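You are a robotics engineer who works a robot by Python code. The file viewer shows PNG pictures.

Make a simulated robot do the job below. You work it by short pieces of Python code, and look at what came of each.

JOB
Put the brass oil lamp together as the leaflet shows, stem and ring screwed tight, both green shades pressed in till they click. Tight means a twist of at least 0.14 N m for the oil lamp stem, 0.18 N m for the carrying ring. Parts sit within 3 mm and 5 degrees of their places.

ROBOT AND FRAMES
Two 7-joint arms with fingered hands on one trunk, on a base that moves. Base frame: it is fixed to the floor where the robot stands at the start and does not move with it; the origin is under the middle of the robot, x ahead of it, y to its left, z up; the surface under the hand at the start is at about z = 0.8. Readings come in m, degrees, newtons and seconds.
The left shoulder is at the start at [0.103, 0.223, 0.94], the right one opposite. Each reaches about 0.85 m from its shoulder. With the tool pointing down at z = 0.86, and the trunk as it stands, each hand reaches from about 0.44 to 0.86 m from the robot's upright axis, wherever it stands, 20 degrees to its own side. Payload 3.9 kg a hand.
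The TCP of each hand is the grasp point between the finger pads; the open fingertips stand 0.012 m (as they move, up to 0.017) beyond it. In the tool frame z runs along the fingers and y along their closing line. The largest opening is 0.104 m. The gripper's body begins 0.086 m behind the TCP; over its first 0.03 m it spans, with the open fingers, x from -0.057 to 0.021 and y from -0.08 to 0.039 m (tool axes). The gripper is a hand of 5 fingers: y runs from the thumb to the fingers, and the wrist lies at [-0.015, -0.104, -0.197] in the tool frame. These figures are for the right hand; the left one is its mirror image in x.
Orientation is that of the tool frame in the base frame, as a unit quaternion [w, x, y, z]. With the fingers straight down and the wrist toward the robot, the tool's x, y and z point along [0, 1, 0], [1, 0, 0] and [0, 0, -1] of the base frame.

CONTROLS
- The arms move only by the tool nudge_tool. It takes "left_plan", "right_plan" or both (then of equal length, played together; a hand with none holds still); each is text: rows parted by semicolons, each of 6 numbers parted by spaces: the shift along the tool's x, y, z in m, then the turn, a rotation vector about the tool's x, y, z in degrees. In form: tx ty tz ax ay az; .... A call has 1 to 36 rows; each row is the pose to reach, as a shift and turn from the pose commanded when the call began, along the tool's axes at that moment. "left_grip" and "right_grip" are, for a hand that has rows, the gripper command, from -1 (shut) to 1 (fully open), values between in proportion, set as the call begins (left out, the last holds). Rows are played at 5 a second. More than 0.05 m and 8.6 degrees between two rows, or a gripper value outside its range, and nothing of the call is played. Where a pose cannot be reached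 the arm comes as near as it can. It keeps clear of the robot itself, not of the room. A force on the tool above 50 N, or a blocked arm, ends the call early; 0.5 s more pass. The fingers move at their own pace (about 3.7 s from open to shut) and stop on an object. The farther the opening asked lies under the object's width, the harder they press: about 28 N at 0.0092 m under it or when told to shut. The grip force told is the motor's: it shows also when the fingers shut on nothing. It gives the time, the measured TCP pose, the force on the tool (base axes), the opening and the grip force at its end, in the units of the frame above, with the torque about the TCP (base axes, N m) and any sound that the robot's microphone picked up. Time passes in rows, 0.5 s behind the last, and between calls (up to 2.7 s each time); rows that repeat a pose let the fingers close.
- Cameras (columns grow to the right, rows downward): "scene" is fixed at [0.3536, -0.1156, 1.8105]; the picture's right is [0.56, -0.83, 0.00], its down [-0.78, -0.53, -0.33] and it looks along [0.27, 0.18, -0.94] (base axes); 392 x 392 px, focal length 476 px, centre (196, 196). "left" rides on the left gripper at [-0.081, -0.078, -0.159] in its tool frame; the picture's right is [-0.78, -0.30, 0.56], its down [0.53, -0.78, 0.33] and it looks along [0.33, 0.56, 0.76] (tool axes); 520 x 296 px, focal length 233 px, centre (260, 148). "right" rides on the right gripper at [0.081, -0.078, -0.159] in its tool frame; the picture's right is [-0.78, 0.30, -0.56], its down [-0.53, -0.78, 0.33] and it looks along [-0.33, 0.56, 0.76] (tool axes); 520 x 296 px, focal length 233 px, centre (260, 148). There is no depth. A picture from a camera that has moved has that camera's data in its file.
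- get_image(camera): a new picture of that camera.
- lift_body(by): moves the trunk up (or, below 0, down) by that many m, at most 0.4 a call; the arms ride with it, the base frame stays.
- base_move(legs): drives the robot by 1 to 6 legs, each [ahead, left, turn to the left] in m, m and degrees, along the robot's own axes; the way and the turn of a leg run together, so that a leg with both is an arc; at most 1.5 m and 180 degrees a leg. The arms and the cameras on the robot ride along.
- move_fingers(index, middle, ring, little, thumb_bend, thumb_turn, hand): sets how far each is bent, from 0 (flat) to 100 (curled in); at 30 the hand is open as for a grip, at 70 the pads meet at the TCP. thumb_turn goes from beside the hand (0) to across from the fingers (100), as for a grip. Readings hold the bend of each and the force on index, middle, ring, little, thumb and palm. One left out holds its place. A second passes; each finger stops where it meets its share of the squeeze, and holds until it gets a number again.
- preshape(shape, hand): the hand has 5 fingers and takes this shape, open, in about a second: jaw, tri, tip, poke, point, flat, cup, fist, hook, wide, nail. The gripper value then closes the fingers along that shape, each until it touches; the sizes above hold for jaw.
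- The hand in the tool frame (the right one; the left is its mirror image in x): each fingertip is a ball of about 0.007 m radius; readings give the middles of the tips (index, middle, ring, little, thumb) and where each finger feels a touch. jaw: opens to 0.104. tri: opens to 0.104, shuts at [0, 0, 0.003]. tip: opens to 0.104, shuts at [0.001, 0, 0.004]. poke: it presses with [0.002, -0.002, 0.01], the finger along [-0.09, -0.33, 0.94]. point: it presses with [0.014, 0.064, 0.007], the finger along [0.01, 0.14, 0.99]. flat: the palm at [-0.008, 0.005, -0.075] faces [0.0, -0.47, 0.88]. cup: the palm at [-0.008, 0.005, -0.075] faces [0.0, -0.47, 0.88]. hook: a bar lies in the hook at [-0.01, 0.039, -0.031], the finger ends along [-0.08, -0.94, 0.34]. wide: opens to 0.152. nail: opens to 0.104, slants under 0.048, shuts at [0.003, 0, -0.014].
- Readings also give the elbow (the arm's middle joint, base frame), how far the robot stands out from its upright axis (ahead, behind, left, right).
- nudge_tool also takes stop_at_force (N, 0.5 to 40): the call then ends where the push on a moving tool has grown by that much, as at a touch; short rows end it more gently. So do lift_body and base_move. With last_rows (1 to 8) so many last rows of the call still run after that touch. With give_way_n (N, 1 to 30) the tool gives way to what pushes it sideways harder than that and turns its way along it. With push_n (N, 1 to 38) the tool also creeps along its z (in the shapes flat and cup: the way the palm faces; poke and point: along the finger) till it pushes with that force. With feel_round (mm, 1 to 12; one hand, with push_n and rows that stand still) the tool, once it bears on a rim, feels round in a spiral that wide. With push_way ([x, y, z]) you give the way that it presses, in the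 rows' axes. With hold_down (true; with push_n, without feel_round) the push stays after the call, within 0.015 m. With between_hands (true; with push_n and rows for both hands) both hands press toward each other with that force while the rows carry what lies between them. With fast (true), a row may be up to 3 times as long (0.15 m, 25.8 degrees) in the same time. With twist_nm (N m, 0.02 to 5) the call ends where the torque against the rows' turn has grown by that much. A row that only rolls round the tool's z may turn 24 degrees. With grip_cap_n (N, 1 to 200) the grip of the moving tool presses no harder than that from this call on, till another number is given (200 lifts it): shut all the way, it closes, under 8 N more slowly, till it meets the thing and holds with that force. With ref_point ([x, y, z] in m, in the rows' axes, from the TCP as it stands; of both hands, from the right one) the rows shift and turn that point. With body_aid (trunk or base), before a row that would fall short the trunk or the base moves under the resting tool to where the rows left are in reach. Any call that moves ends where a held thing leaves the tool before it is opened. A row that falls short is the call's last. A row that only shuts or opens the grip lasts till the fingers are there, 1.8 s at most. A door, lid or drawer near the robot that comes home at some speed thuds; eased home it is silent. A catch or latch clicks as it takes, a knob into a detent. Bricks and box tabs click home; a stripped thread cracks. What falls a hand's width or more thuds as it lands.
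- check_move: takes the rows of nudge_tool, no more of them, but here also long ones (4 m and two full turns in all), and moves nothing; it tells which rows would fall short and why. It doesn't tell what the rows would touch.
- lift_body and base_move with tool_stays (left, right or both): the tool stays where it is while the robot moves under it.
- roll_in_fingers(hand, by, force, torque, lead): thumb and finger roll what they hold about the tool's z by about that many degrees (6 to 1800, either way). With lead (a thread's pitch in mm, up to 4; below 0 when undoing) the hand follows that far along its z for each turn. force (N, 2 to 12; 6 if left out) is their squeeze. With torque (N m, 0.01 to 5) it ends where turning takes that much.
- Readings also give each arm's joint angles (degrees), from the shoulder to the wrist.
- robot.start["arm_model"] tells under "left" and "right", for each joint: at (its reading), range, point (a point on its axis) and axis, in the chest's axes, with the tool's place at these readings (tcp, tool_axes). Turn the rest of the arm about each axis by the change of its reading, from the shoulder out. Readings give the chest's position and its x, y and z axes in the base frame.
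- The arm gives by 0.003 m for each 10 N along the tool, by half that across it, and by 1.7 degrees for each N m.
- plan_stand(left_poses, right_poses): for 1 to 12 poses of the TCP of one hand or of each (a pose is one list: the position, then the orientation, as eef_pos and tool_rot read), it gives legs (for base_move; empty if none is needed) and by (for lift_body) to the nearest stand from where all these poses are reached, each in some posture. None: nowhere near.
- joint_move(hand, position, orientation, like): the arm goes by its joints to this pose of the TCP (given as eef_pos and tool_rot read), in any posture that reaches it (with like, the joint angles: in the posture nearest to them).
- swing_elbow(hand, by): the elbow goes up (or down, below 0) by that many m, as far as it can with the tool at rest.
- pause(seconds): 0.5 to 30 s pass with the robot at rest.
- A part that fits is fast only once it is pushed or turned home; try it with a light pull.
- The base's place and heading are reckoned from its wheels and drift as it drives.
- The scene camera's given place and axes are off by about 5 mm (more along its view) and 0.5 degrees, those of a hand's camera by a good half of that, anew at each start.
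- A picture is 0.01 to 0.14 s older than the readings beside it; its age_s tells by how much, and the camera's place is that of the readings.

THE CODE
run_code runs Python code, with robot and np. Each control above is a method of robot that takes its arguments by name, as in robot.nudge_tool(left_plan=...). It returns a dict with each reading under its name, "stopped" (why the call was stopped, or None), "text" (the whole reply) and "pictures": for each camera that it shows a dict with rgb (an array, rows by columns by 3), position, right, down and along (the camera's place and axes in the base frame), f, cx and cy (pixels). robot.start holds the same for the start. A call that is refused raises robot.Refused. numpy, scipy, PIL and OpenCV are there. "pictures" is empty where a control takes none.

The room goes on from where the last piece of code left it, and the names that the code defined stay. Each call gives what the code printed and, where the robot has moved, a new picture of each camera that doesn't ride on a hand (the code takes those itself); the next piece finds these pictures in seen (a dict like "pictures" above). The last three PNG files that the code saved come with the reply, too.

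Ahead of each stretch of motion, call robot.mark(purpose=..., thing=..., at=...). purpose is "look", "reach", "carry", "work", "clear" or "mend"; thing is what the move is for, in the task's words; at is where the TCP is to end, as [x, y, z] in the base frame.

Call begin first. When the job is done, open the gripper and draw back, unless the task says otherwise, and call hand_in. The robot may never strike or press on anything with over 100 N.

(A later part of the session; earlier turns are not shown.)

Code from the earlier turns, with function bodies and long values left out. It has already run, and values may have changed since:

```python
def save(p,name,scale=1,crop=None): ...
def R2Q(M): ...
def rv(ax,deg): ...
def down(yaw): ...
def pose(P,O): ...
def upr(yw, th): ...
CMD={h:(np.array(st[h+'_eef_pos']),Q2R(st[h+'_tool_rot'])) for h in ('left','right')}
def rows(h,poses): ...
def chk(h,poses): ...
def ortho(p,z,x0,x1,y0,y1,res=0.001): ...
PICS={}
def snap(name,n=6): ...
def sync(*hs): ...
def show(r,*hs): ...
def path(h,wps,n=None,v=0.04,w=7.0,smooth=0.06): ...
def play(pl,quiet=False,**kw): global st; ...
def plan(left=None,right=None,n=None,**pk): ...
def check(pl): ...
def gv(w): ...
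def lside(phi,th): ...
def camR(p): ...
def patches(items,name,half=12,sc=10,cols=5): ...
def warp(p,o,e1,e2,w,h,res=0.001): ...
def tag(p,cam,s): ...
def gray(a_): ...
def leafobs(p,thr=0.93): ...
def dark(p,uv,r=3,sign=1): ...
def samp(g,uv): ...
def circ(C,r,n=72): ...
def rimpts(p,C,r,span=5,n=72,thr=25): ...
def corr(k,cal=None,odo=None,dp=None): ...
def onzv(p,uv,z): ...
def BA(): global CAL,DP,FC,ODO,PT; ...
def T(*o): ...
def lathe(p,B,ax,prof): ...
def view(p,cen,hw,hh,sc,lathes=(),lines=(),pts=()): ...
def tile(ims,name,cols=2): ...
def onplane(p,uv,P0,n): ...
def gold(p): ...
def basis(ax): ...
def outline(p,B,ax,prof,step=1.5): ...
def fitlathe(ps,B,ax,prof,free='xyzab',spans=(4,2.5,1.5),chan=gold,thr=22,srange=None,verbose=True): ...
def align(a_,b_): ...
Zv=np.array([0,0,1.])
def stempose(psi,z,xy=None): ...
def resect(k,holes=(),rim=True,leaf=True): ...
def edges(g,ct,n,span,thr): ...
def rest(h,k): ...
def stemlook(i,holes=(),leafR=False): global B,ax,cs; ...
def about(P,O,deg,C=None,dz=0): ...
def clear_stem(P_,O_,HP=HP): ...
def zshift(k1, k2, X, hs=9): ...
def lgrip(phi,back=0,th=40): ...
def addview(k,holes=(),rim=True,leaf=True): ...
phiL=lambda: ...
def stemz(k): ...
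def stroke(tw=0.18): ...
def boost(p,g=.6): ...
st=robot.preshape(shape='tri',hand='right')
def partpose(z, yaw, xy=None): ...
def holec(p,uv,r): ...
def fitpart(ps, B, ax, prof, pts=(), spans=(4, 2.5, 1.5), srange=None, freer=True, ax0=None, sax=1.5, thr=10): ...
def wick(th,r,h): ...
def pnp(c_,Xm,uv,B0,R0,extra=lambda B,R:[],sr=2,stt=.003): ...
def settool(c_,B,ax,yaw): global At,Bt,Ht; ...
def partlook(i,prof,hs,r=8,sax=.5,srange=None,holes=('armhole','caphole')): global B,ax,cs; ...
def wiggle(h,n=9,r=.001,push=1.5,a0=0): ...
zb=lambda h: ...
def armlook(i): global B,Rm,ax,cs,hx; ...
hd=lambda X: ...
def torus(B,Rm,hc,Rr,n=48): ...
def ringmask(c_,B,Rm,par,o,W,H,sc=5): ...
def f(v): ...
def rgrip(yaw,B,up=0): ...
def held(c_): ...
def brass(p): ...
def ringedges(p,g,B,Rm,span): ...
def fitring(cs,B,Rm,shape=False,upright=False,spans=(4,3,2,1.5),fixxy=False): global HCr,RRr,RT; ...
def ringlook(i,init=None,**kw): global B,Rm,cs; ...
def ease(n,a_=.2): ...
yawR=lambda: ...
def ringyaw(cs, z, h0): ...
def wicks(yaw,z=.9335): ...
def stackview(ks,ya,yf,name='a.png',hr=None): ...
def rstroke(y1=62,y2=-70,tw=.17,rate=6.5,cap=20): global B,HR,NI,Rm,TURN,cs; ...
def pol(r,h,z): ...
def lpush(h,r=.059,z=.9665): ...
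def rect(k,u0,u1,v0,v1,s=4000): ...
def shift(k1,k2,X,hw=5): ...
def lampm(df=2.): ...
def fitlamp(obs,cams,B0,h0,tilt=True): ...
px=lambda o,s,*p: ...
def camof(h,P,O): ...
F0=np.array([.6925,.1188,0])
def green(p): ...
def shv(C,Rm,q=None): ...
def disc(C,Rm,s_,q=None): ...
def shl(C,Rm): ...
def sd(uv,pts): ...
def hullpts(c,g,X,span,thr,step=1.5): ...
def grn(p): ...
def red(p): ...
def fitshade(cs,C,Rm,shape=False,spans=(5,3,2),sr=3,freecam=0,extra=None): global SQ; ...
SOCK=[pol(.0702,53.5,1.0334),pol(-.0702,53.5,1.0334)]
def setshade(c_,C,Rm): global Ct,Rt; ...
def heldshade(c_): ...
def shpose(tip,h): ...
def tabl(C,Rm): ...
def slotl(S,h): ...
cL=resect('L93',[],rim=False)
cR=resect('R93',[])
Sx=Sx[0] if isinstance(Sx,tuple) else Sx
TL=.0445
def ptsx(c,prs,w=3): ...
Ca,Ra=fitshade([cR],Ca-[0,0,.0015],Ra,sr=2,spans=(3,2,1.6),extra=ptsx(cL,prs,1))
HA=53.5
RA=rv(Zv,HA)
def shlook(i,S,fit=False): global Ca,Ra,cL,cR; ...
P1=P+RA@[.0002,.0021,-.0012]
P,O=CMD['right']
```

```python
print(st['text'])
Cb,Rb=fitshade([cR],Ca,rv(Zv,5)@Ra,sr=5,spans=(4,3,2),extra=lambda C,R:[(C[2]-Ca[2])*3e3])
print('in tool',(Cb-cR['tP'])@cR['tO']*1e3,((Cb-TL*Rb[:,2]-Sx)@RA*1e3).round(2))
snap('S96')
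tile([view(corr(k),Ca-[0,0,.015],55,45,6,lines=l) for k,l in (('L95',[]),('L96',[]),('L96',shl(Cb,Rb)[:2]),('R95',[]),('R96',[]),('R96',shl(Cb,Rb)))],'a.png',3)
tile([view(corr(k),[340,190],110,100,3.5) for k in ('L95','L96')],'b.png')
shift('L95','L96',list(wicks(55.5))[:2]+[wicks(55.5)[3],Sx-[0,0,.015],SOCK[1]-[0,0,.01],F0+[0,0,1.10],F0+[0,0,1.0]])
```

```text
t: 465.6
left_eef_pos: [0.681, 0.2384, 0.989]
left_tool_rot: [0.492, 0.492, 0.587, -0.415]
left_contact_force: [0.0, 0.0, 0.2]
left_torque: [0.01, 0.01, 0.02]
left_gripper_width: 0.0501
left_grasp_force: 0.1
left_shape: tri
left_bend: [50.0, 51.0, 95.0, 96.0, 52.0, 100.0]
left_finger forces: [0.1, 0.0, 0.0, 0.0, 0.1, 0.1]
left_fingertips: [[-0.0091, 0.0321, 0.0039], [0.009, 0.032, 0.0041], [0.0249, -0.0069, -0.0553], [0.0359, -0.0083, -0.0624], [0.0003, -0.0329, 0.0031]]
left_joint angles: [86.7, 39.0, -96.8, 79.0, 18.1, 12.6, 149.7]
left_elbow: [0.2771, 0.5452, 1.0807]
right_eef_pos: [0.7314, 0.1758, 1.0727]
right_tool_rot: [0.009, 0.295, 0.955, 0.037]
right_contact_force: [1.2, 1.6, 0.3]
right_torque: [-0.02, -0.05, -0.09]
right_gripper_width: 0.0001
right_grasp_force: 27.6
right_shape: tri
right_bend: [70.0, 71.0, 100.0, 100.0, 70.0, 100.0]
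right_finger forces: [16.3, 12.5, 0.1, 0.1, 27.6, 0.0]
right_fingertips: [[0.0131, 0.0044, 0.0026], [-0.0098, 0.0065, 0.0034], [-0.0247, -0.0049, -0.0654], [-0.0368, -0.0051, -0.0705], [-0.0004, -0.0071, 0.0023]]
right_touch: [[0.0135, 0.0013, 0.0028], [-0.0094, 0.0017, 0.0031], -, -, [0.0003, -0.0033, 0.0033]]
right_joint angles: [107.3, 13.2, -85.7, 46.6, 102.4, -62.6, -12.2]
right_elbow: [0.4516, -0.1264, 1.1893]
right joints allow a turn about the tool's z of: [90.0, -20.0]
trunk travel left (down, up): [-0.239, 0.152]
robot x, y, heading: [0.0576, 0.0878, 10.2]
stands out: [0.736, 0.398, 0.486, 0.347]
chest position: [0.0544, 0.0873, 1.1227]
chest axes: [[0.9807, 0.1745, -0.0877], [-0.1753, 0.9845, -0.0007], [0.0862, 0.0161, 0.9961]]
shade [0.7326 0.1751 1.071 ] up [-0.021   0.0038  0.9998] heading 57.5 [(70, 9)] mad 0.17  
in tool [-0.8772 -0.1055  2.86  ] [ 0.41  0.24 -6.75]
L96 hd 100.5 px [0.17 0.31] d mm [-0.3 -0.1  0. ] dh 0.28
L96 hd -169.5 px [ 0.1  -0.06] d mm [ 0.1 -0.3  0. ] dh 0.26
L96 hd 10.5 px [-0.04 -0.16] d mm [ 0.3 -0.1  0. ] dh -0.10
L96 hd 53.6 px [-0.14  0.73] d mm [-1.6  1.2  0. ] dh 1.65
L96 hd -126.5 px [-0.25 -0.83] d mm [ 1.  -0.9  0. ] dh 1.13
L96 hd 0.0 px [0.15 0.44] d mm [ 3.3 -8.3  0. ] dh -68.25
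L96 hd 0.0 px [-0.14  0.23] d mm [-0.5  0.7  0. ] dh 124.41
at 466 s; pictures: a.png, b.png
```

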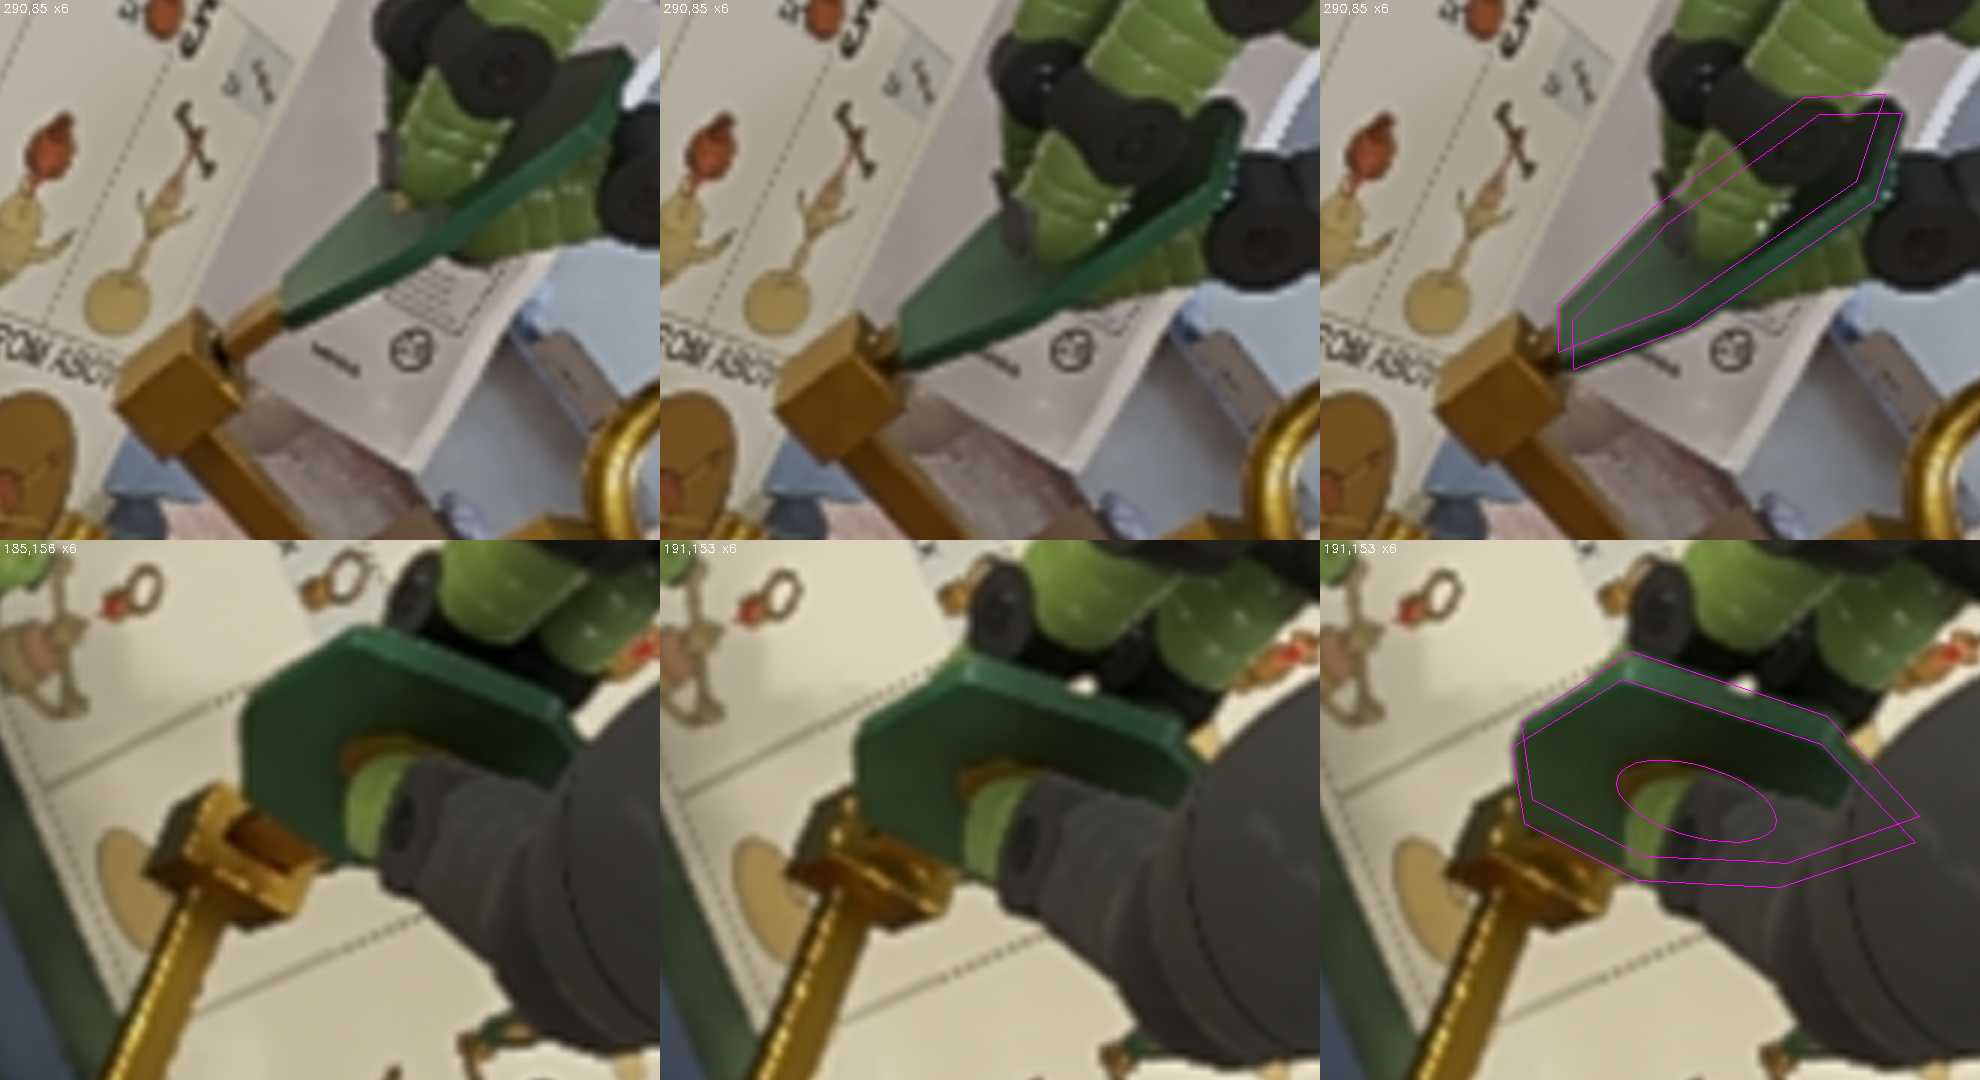

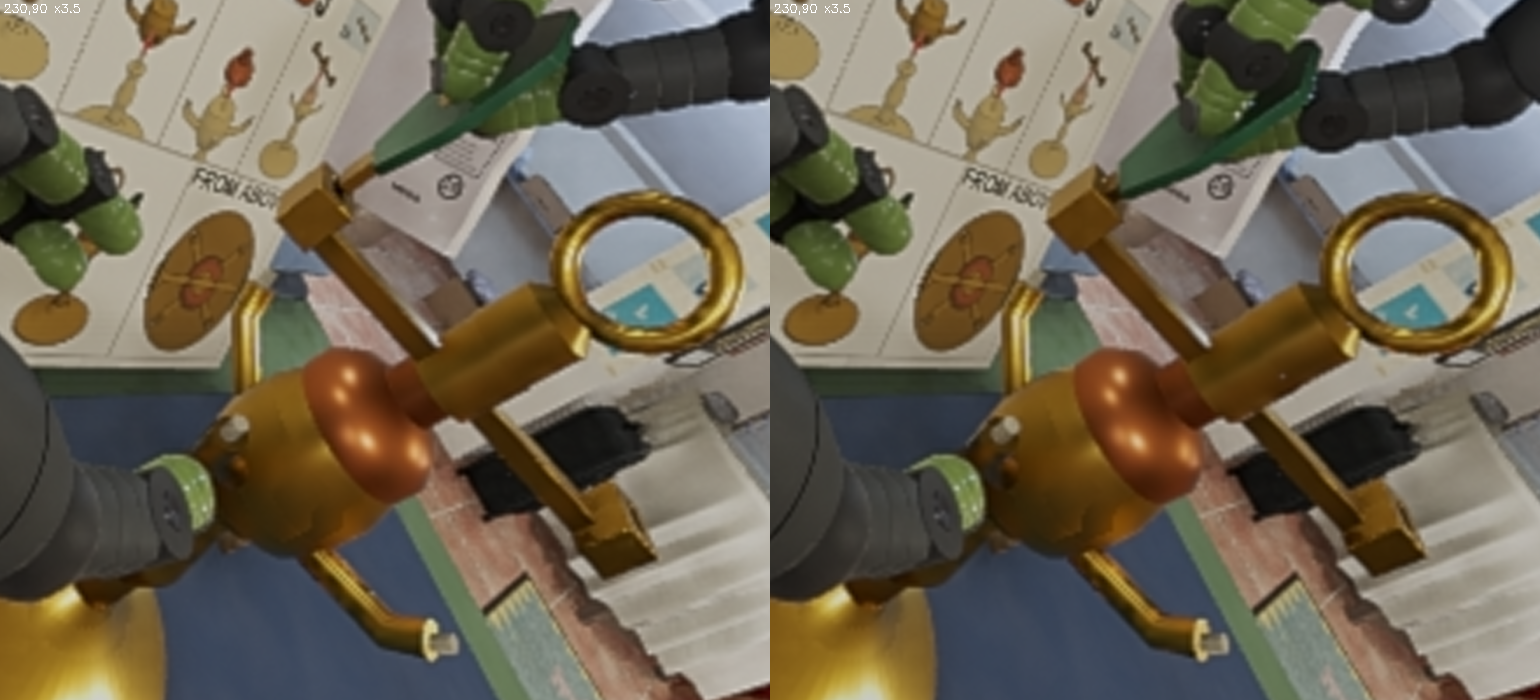

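```python
rest('right','R96');P,O=CMD['right']
Cx=np.r_[Sx[:2],0]
ps=[about(P+RA@[.0006*e,0,0],O,-4*e,Cx,dz=-.001*e) for e in (.35,.75,1)]
ps+=[(ps[2][0]-[0,0,.001*i],ps[2][1]) for i in range(1,13)]
play({'right':ps},stop_at_force=15);print(st['text'])
shlook(97,Sx)
tile([view(corr(k),[340,190],110,100,3.5) for k in ('L96','L97')],'b.png')
```

```text
t 468.8 stopped: None
  >> right joints allow a turn about the tool's z of: [90.0, -20.0]
  >> heard: snap
  right pos [0.7309, 0.1766, 1.0681] F [0.5, -1.1, 10.6] T [-0.02, 0.01, -0.01] w 0.0001 g 27.9 ff [12.8, 14.3, 0.0, 0.1, 27.8, 0.0] bend [70.0, 71.0, 100.0, 100.0, 69.0, 100.0] q [107.2, 13.9, -87.2, 49.6, 99.4, -60.5, -5.3]
    right_touch [[0.0087, 0.0019, 0.0029], [-0.0087, 0.0018, 0.0032], None, None, [-0.0017, -0.0022, 0.0019]]
    right joints allow a turn about the tool's z of [90.0, -20.0]
   off right [-0.0014  0.0005  0.0072] [ 0.23  0.02 -0.17]
t: 468.8
left_eef_pos: [0.6804, 0.2381, 0.989]
left_tool_rot: [0.493, 0.492, 0.586, -0.414]
left_contact_force: [-0.5, 0.0, 0.2]
left_torque: [-0.03, -0.01, 0.04]
left_gripper_width: 0.0501
left_grasp_force: 0.0
left_shape: tri
left_bend: [50.0, 51.0, 95.0, 96.0, 52.0, 100.0]
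left_finger forces: [0.1, 0.1, 0.1, 0.1, 0.0, 0.0]
left_fingertips: [[-0.0091, 0.0321, 0.0039], [0.009, 0.032, 0.0041], [0.0249, -0.0069, -0.0553], [0.0359, -0.0083, -0.0624], [0.0003, -0.0329, 0.0031]]
left_joint angles: [86.6, 38.8, -96.9, 78.7, 18.1, 12.8, 149.7]
left_elbow: [0.2775, 0.5452, 1.0822]
right_eef_pos: [0.7309, 0.1766, 1.0681]
right_tool_rot: [0.011, 0.329, 0.943, 0.039]
right_contact_force: [0.5, -1.1, 10.6]
right_torque: [-0.02, 0.01, -0.01]
right_gripper_width: 0.0001
right_grasp_force: 27.9
right_shape: tri
right_bend: [70.0, 71.0, 100.0, 100.0, 69.0, 100.0]
right_finger forces: [12.8, 14.3, 0.0, 0.1, 27.8, 0.0]
right_fingertips: [[0.0083, 0.0061, 0.0036], [-0.0098, 0.0065, 0.0034], [-0.0247, -0.0049, -0.0654], [-0.0368, -0.0051, -0.0705], [-0.0012, -0.007, 0.0017]]
right_touch: [[0.0087, 0.0019, 0.0029], [-0.0087, 0.0018, 0.0032], -, -, [-0.0017, -0.0022, 0.0019]]
right_joint angles: [107.2, 13.9, -87.2, 49.6, 99.4, -60.5, -5.3]
right_elbow: [0.4481, -0.1306, 1.1913]
right joints allow a turn about the tool's z of: [90.0, -20.0]
trunk travel left (down, up): [-0.239, 0.152]
robot x, y, heading: [0.0576, 0.0878, 10.2]
stands out: [0.733, 0.399, 0.485, 0.35]
chest position: [0.0528, 0.0864, 1.1227]
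chest axes: [[0.9809, 0.1746, -0.0858], [-0.1753, 0.9845, -0.0005], [0.0844, 0.0156, 0.9963]]
heard: snap
L97 13 0  resect L97 [ 0.44  0.6   0.63 -0.02 -0.08  0.07] mad 0.20
R97 3 31  resect R97 [-0.51 -0.25 -0.33  0.02  0.15 -0.03] mad 0.32
pred tip-slot [  1.08   0.34 -12.13]
at 469 s; pictures: scene, a.png, b.png
```

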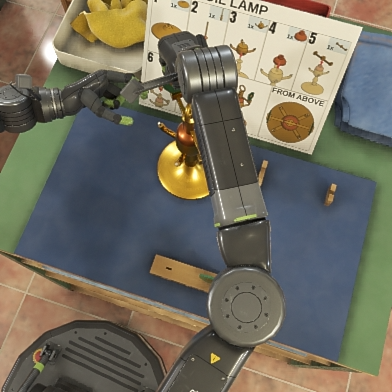

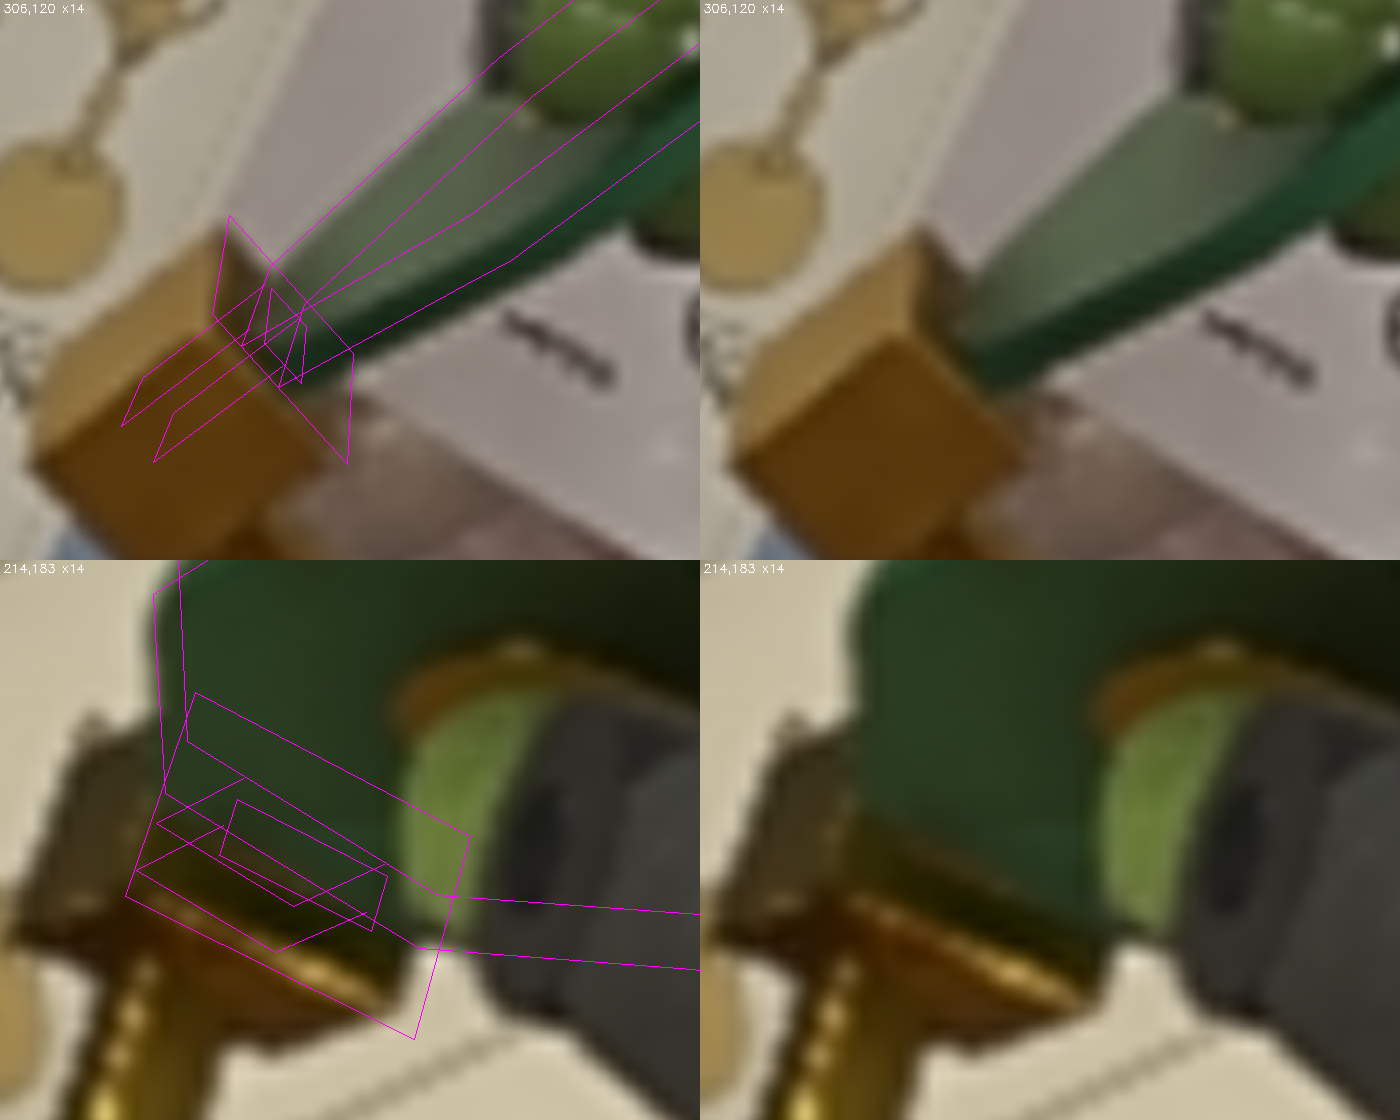

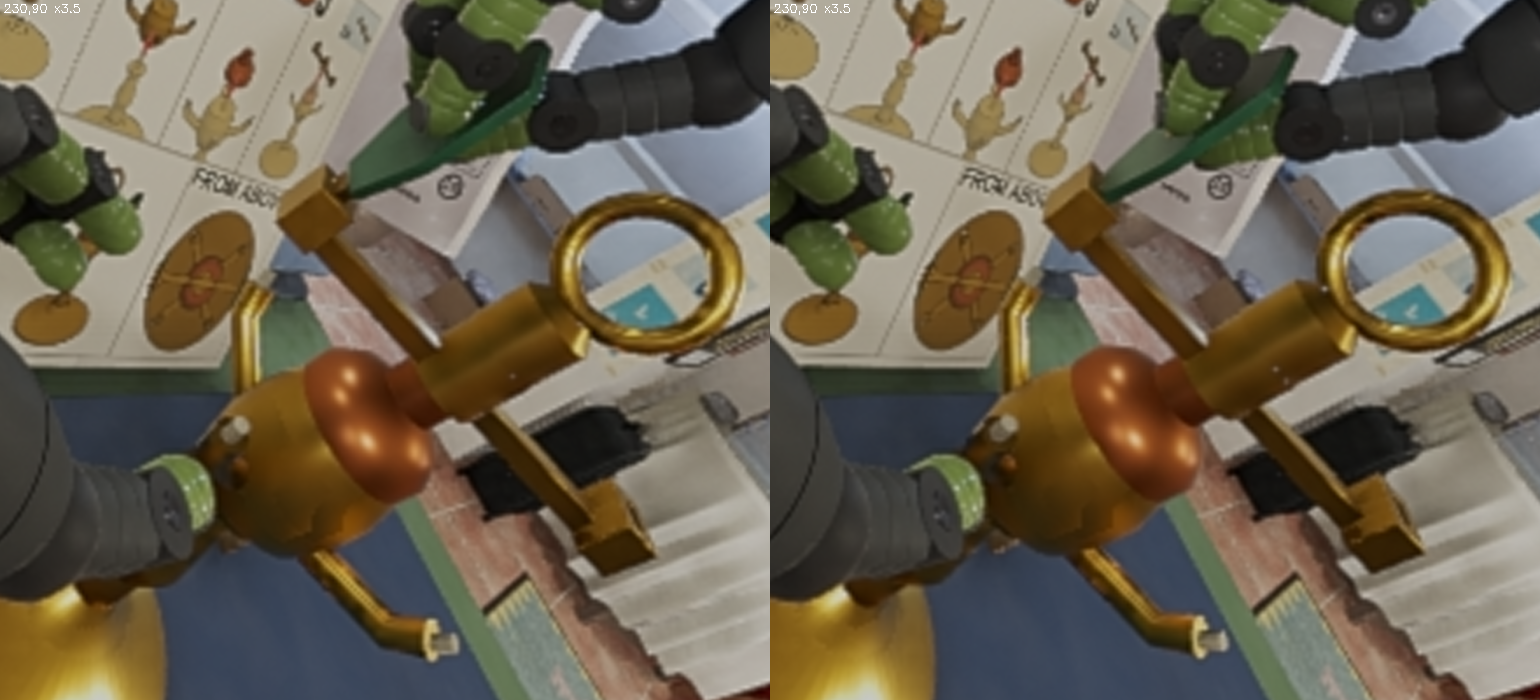

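```python
P,O=CMD['right']
play({'right':[(P+[0,0,d],O) for d in (.002,.004,.006,.0075,.0085,.0095)]},stop_at_force=13.5)
shlook(98,Sx)
```

```text
t 470.3 stopped: None
  >> right joints allow a turn about the tool's z of: [90.0, -20.0]
  right pos [0.7307, 0.1755, 1.0672] F [-1.1, -2.0, 0.3] T [0.02, 0.03, 0.01] w 0.0001 g 28.2 ff [11.5, 12.6, 0.0, 0.0, 26.9, 0.1] bend [70.0, 71.0, 100.0, 100.0, 69.0, 100.0] q [107.4, 13.5, -86.9, 49.0, 99.4, -61.4, -5.5]
    right_touch [[0.008, 0.001, 0.0029], [-0.0099, 0.0011, 0.0034], None, None, [-0.0006, -0.003, 0.0035]]
    right joints allow a turn about the tool's z of [90.0, -20.0]
   off right [-0.0002 -0.0011 -0.0104] [-0.4   0.26  0.04]
L98 13 0  resect L98 [ 0.81  0.96  0.9   0.04 -0.06  0.02] mad 0.22
R98 4 33  resect R98 [-0.31  0.43  1.28  0.04  0.06 -0.03] mad 0.27
pred tip-slot [  0.88   0.09 -11.43]
at 470 s; pictures: scene, a.png
```

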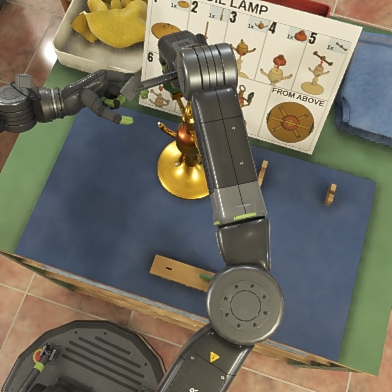

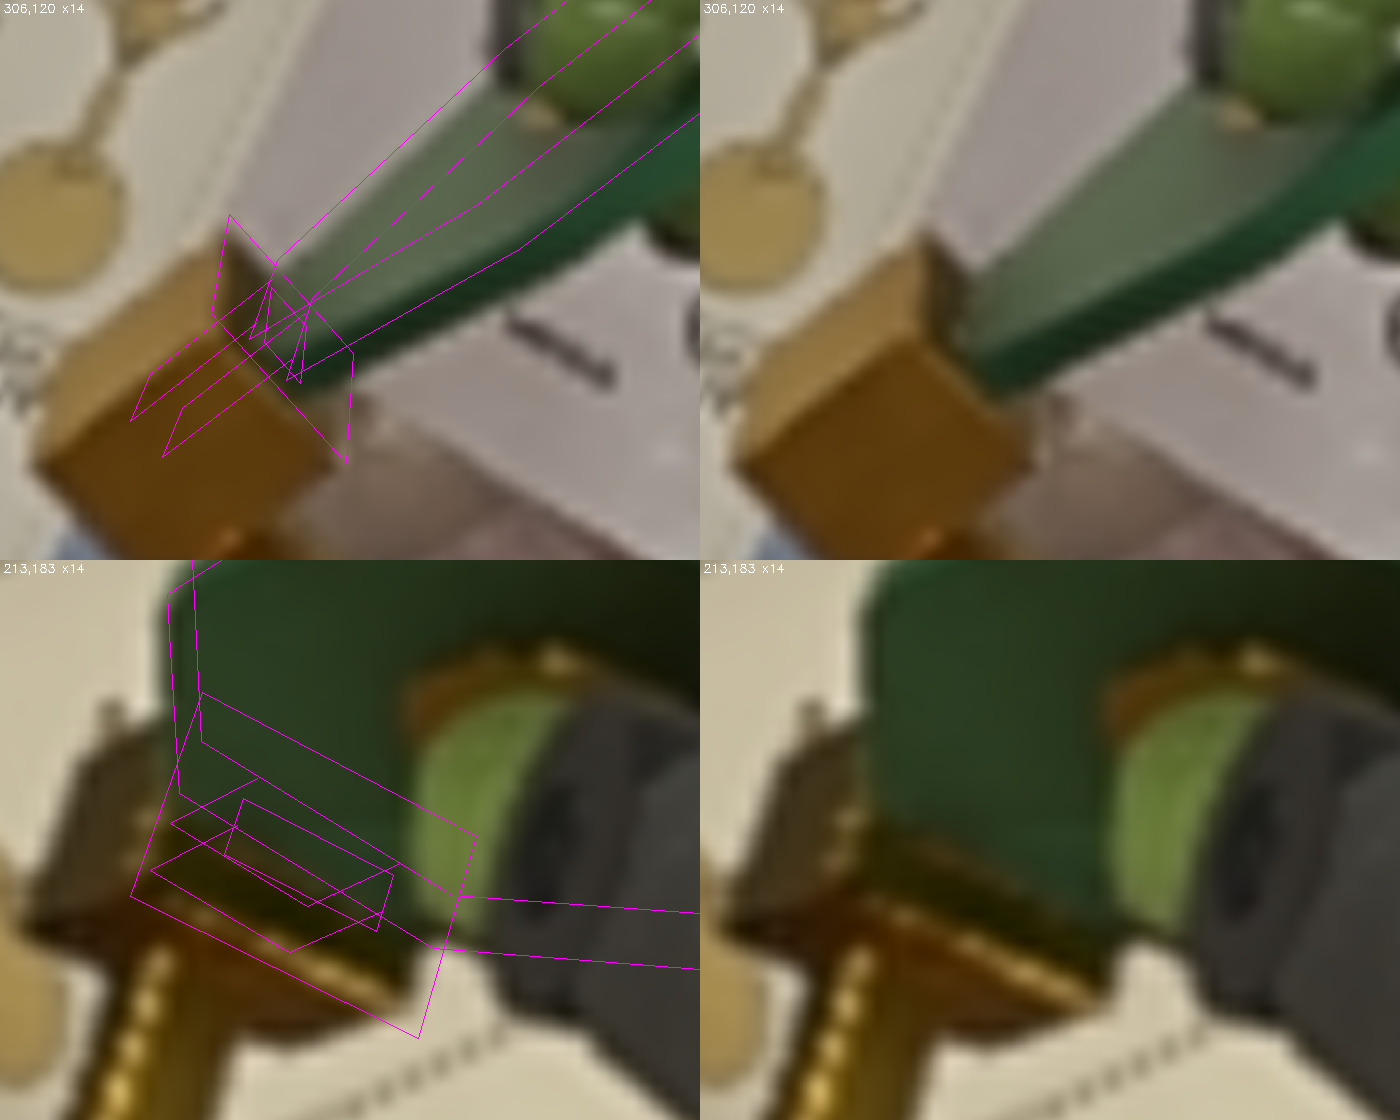

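```python
rest('right','R98');P,O=CMD['right']
play({'right':[(P+[-.0002,-.0005,d],O) for d in (.001,.002,.003,.004,.005)]},stop_at_force=2.5)
shlook(99,Sx)
```

```text
t 471.3 stopped: stopped in row 3 (right hand): the force on the tool changed by as much as was asked; the commanded pose now lies on the row's line, as far along as the tool got
  >> right joints allow a turn about the tool's z of: [90.0, -20.0]
  >> stopped in row 3 (right hand): the force on the tool changed by as much as was asked; the commanded pose now lies on the row's line, as far along as the tool got
  right pos [0.7307, 0.1754, 1.0673] F [-0.3, -1.2, -0.4] T [-0.02, 0.01, 0.05] w 0.0001 g 28.3 ff [11.5, 12.6, 0.0, 0.1, 26.0, 0.0] bend [70.0, 71.0, 100.0, 100.0, 69.0, 100.0] q [107.4, 13.8, -86.8, 49.4, 99.2, -61.2, -5.4]
    right_touch [[0.0078, 0.0012, 0.0023], [-0.0092, 0.0009, 0.0027], None, None, [0.0006, -0.0032, 0.0028]]
    right joints allow a turn about the tool's z of [90.0, -20.0]
   off right [-0.0016 -0.0007 -0.0069] [ 0.02 -0.16 -0.06]
L99 12 0  resect L99 [ 0.94  0.89  0.99  0.02 -0.06  0.02] mad 0.22
R99 4 34  resect R99 [0.71 0.88 0.45 0.04 0.02 0.05] mad 0.33
pred tip-slot [  0.64   0.36 -11.29]
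at 471 s; pictures: scene, a.png
```

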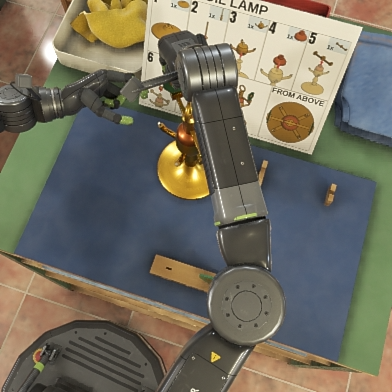

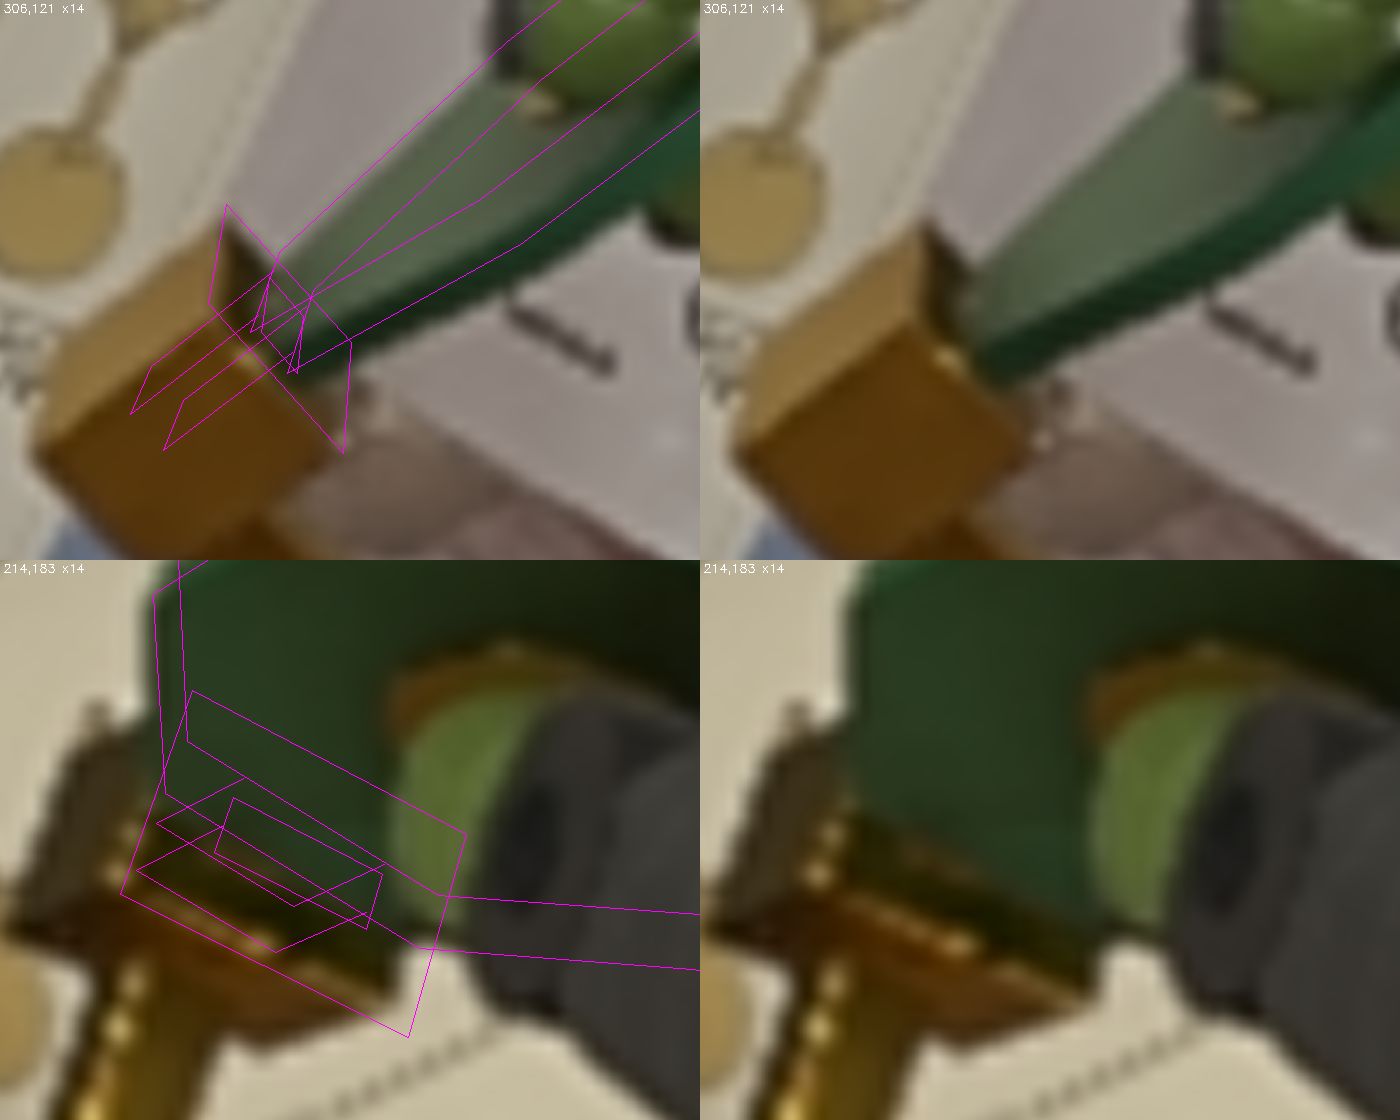

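```python
rest('right','R99');P,O=CMD['right']
robot.mark(purpose='clear',thing='green shade',at=list(P+[0,0,.06]))
play({'right':[(P,O)]},right_grip=gv(.024))
if max(st['right_finger forces'])<1:
    G2=np.array([.502,-.059,.92])
    pl=plan(right=[(P+[0,0,.066],O),(np.array([.665,.08,1.14]),down(42)),(np.array([.53,-.04,1.05]),down(22)),(G2+[0,0,.03],down(15.8)),(G2,down(15.8))],smooth=0.03)
    for p,o in pl['right']: print(p.round(3))
    if check(pl):
        robot.mark(purpose='reach',thing='second green shade',at=[.502,-.059,.866])
        play(pl)
        snap('L100');snap('R100');snap('S100');save(PICS['L100'],'a.png',3);save(PICS['R100'],'b.png',2)
```

```text
t 473.5 stopped: None
  >> right joints allow a turn about the tool's z of: [90.0, -20.0]
  right pos [0.7303, 0.1759, 1.0677] F [0.4, 0.5, 0.4] T [-0.01, 0.0, 0.01] w 0.0255 g 0.0 ff [0.1, 0.0, 0.1, 0.0, 0.0, 0.0] bend [61.0, 61.0, 95.0, 96.0, 60.0, 100.0] q [107.4, 13.8, -86.8, 49.5, 99.2, -61.3, -5.3]
    right_mean force [0.04, -0.62, 0.17]
    right joints allow a turn about the tool's z of [90.0, -20.0]
   off right [-0.0016 -0.0006 -0.0017] [-0.06  0.04 -0.06]
[0.732 0.177 1.075]
[0.732 0.176 1.09 ]
[0.731 0.176 1.116]
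[0.721 0.161 1.135]
[0.699 0.13  1.138]
[0.677 0.098 1.139]
[0.653 0.07  1.132]
[0.627 0.046 1.114]
[0.6   0.023 1.097]
[ 0.574 -0.001  1.079]
[ 0.548 -0.024  1.062]
[ 0.527 -0.041  1.037]
[ 0.516 -0.049  1.001]
[ 0.507 -0.056  0.966]
[ 0.503 -0.059  0.941]
[ 0.502 -0.059  0.925]
[ 0.502 -0.059  0.92 ]
17 rows: every row is in reach
t 478.1 stopped: None
  >> right joints allow a turn about the tool's z of: [100.0, -230.0]
  right pos [0.4995, -0.0584, 0.9184] F [-0.3, -0.6, -0.4] T [0.0, 0.0, 0.01] w 0.0255 g 0.2 ff [0.0, 0.0, 0.1, 0.0, 0.1, 0.1] bend [61.0, 61.0, 95.0, 96.0, 60.0, 100.0] q [106.3, 67.5, -103.9, 136.1, 55.8, -69.2, 70.6]
    right joints allow a turn about the tool's z of [100.0, -230.0]
   off right [-0.0025  0.0006 -0.0016] [ 0.09 -0.07  0.05]
at 478 s; pictures: scene, a.png, b.png
```

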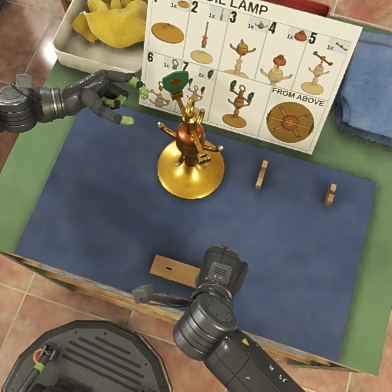

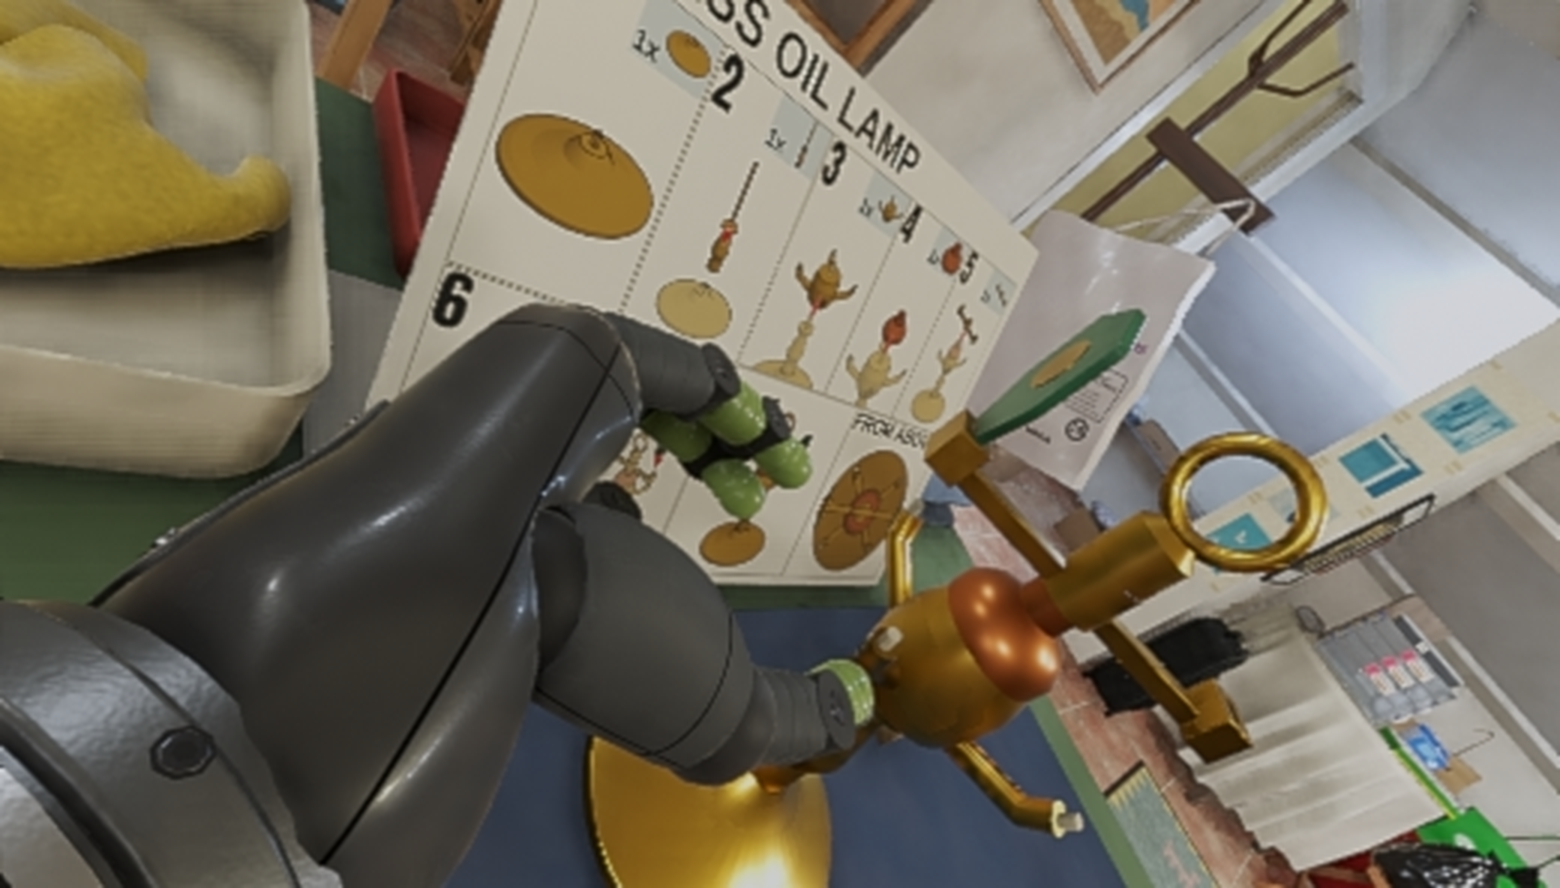

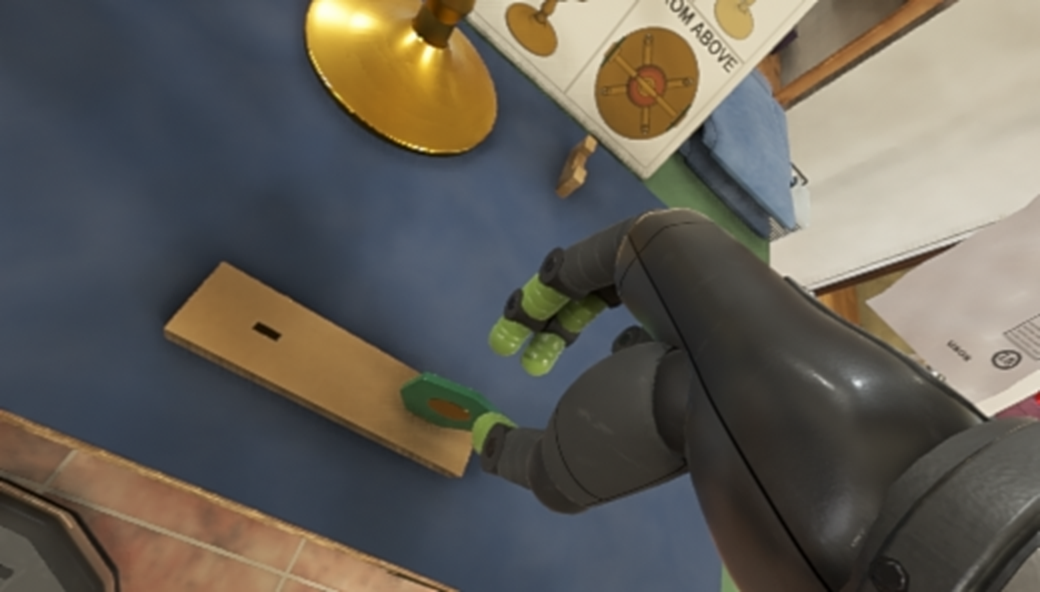

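```python
cR=resect('R100',[]);cL=resect('L100',[],rim=False);cS=corr('S100')
shift('S89','S100',list(wicks(55.5))[:3]+[SOCK[1]])
Cf,Rf=fitshade([cL,cS],Sx+[0,0,.0325],RA,sr=3,spans=(3,2,1.6));print((Cf-Sx)@RA*1e3)
C2,R2=fitshade([cR],np.array([.502,-.059,.8627]),rv(Zv,15.8),sr=.5,extra=lambda C,R:[(C[2]-.8627)*1e4])
tile([view(cR,C2,40,32,7,lines=shl(C2,R2)),view(cL,Cf,40,32,7,lines=shl(Cf,Rf)[:2]),view(cS,Cf,25,20,11.2,lines=shl(Cf,Rf))],'b.png',3)
rest('right','R100')
Pg=np.array([C2[0],C2[1],.8657]);Og=down(15.8)
pl=plan(right=[(Pg+[0,0,.038],Og),(Pg,Og)],n=7)
if check(pl) and np.linalg.norm(Pg[:2]-[.502,-.059])<.003:
    play(pl)
    snap('R101');cR=resect('R101',[])
    Ca,Ra=fitshade([cR],C2,R2,sr=.3,spans=(3,2),extra=lambda C,R:[(C[2]-.8627)*1e4]);print((cR['tP']-Pg)*1e3,'in tool',(Ca-cR['tP'])@cR['tO']*1e3,st['right_fingertips'])
    tile([view(cR,Ca,60,45,6,lines=shl(Ca,Ra)),view(cR,Ca,60,45,6)],'a.png')
```

```text
R100 0 47  resect R100 [-0.71  0.61 -0.94 -0.02  0.24  0.06] mad 0.34
L100 14 0  resect L100 [ 0.44  0.8   0.63  0.03 -0.05  0.01] mad 0.13
S100 hd 100.5 px [-0.16  0.16] d mm [-0.5  0.   0. ] dh 0.39
S100 hd -169.5 px [0.15 0.23] d mm [-0.2 -0.5  0. ] dh 0.40
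S100 hd -79.5 px [ 0.15 -0.23] d mm [0.6 0.  0. ] dh 0.48
S100 hd -126.5 px [ 0.37 -0.05] d mm [ 0.4 -0.5  0. ] dh 0.53
shade [0.7322 0.1757 1.067 ] up [-0.0045 -0.0003  1.    ] heading 51.5 [(93, 0), (49, 32)] mad 0.19  
[ 0.1838  1.79   33.689 ]
shade [ 0.5025 -0.0587  0.8627] up [0.0027 0.0043 1.    ] heading 16.0 [(77, 32)] mad 0.10  
7 rows: every row is in reach
t 479.9 stopped: None
  >> right joints allow a turn about the tool's z of: [100.0, -230.0]
  right pos [0.502, -0.0587, 0.8643] F [0.5, 0.2, 0.0] T [-0.02, 0.0, 0.02] w 0.0255 g 0.1 ff [0.1, 0.0, 0.0, 0.1, 0.0, 0.0] bend [61.0, 61.0, 95.0, 96.0, 60.0, 100.0] q [100.1, 66.3, -109.3, 134.4, 44.6, -64.3, 75.2]
    right joints allow a turn about the tool's z of [100.0, -230.0]
   off right [-0.0005  0.     -0.0014] [ 0.09 -0.07  0.05]
R101 0 37  resect R101 [ 0.68 -0.15 -0.08 -0.    0.08 -0.03] mad 0.35
shade [ 0.5019 -0.0583  0.8627] up [0.0013 0.0038 1.    ] heading 15.9 [(81, 32)] mad 0.19  
[ 1.0181 -0.3294 -0.6082] in tool [ 1.1846 -1.4173  2.3912] [[0.0093, 0.0195, 0.0036], [-0.0085, 0.0187, 0.0036], [-0.0246, -0.0068, -0.0552], [-0.0371, -0.0078, -0.062], [-0.0001, -0.0191, 0.0029]]
at 480 s; pictures: scene, b.png, a.png
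```

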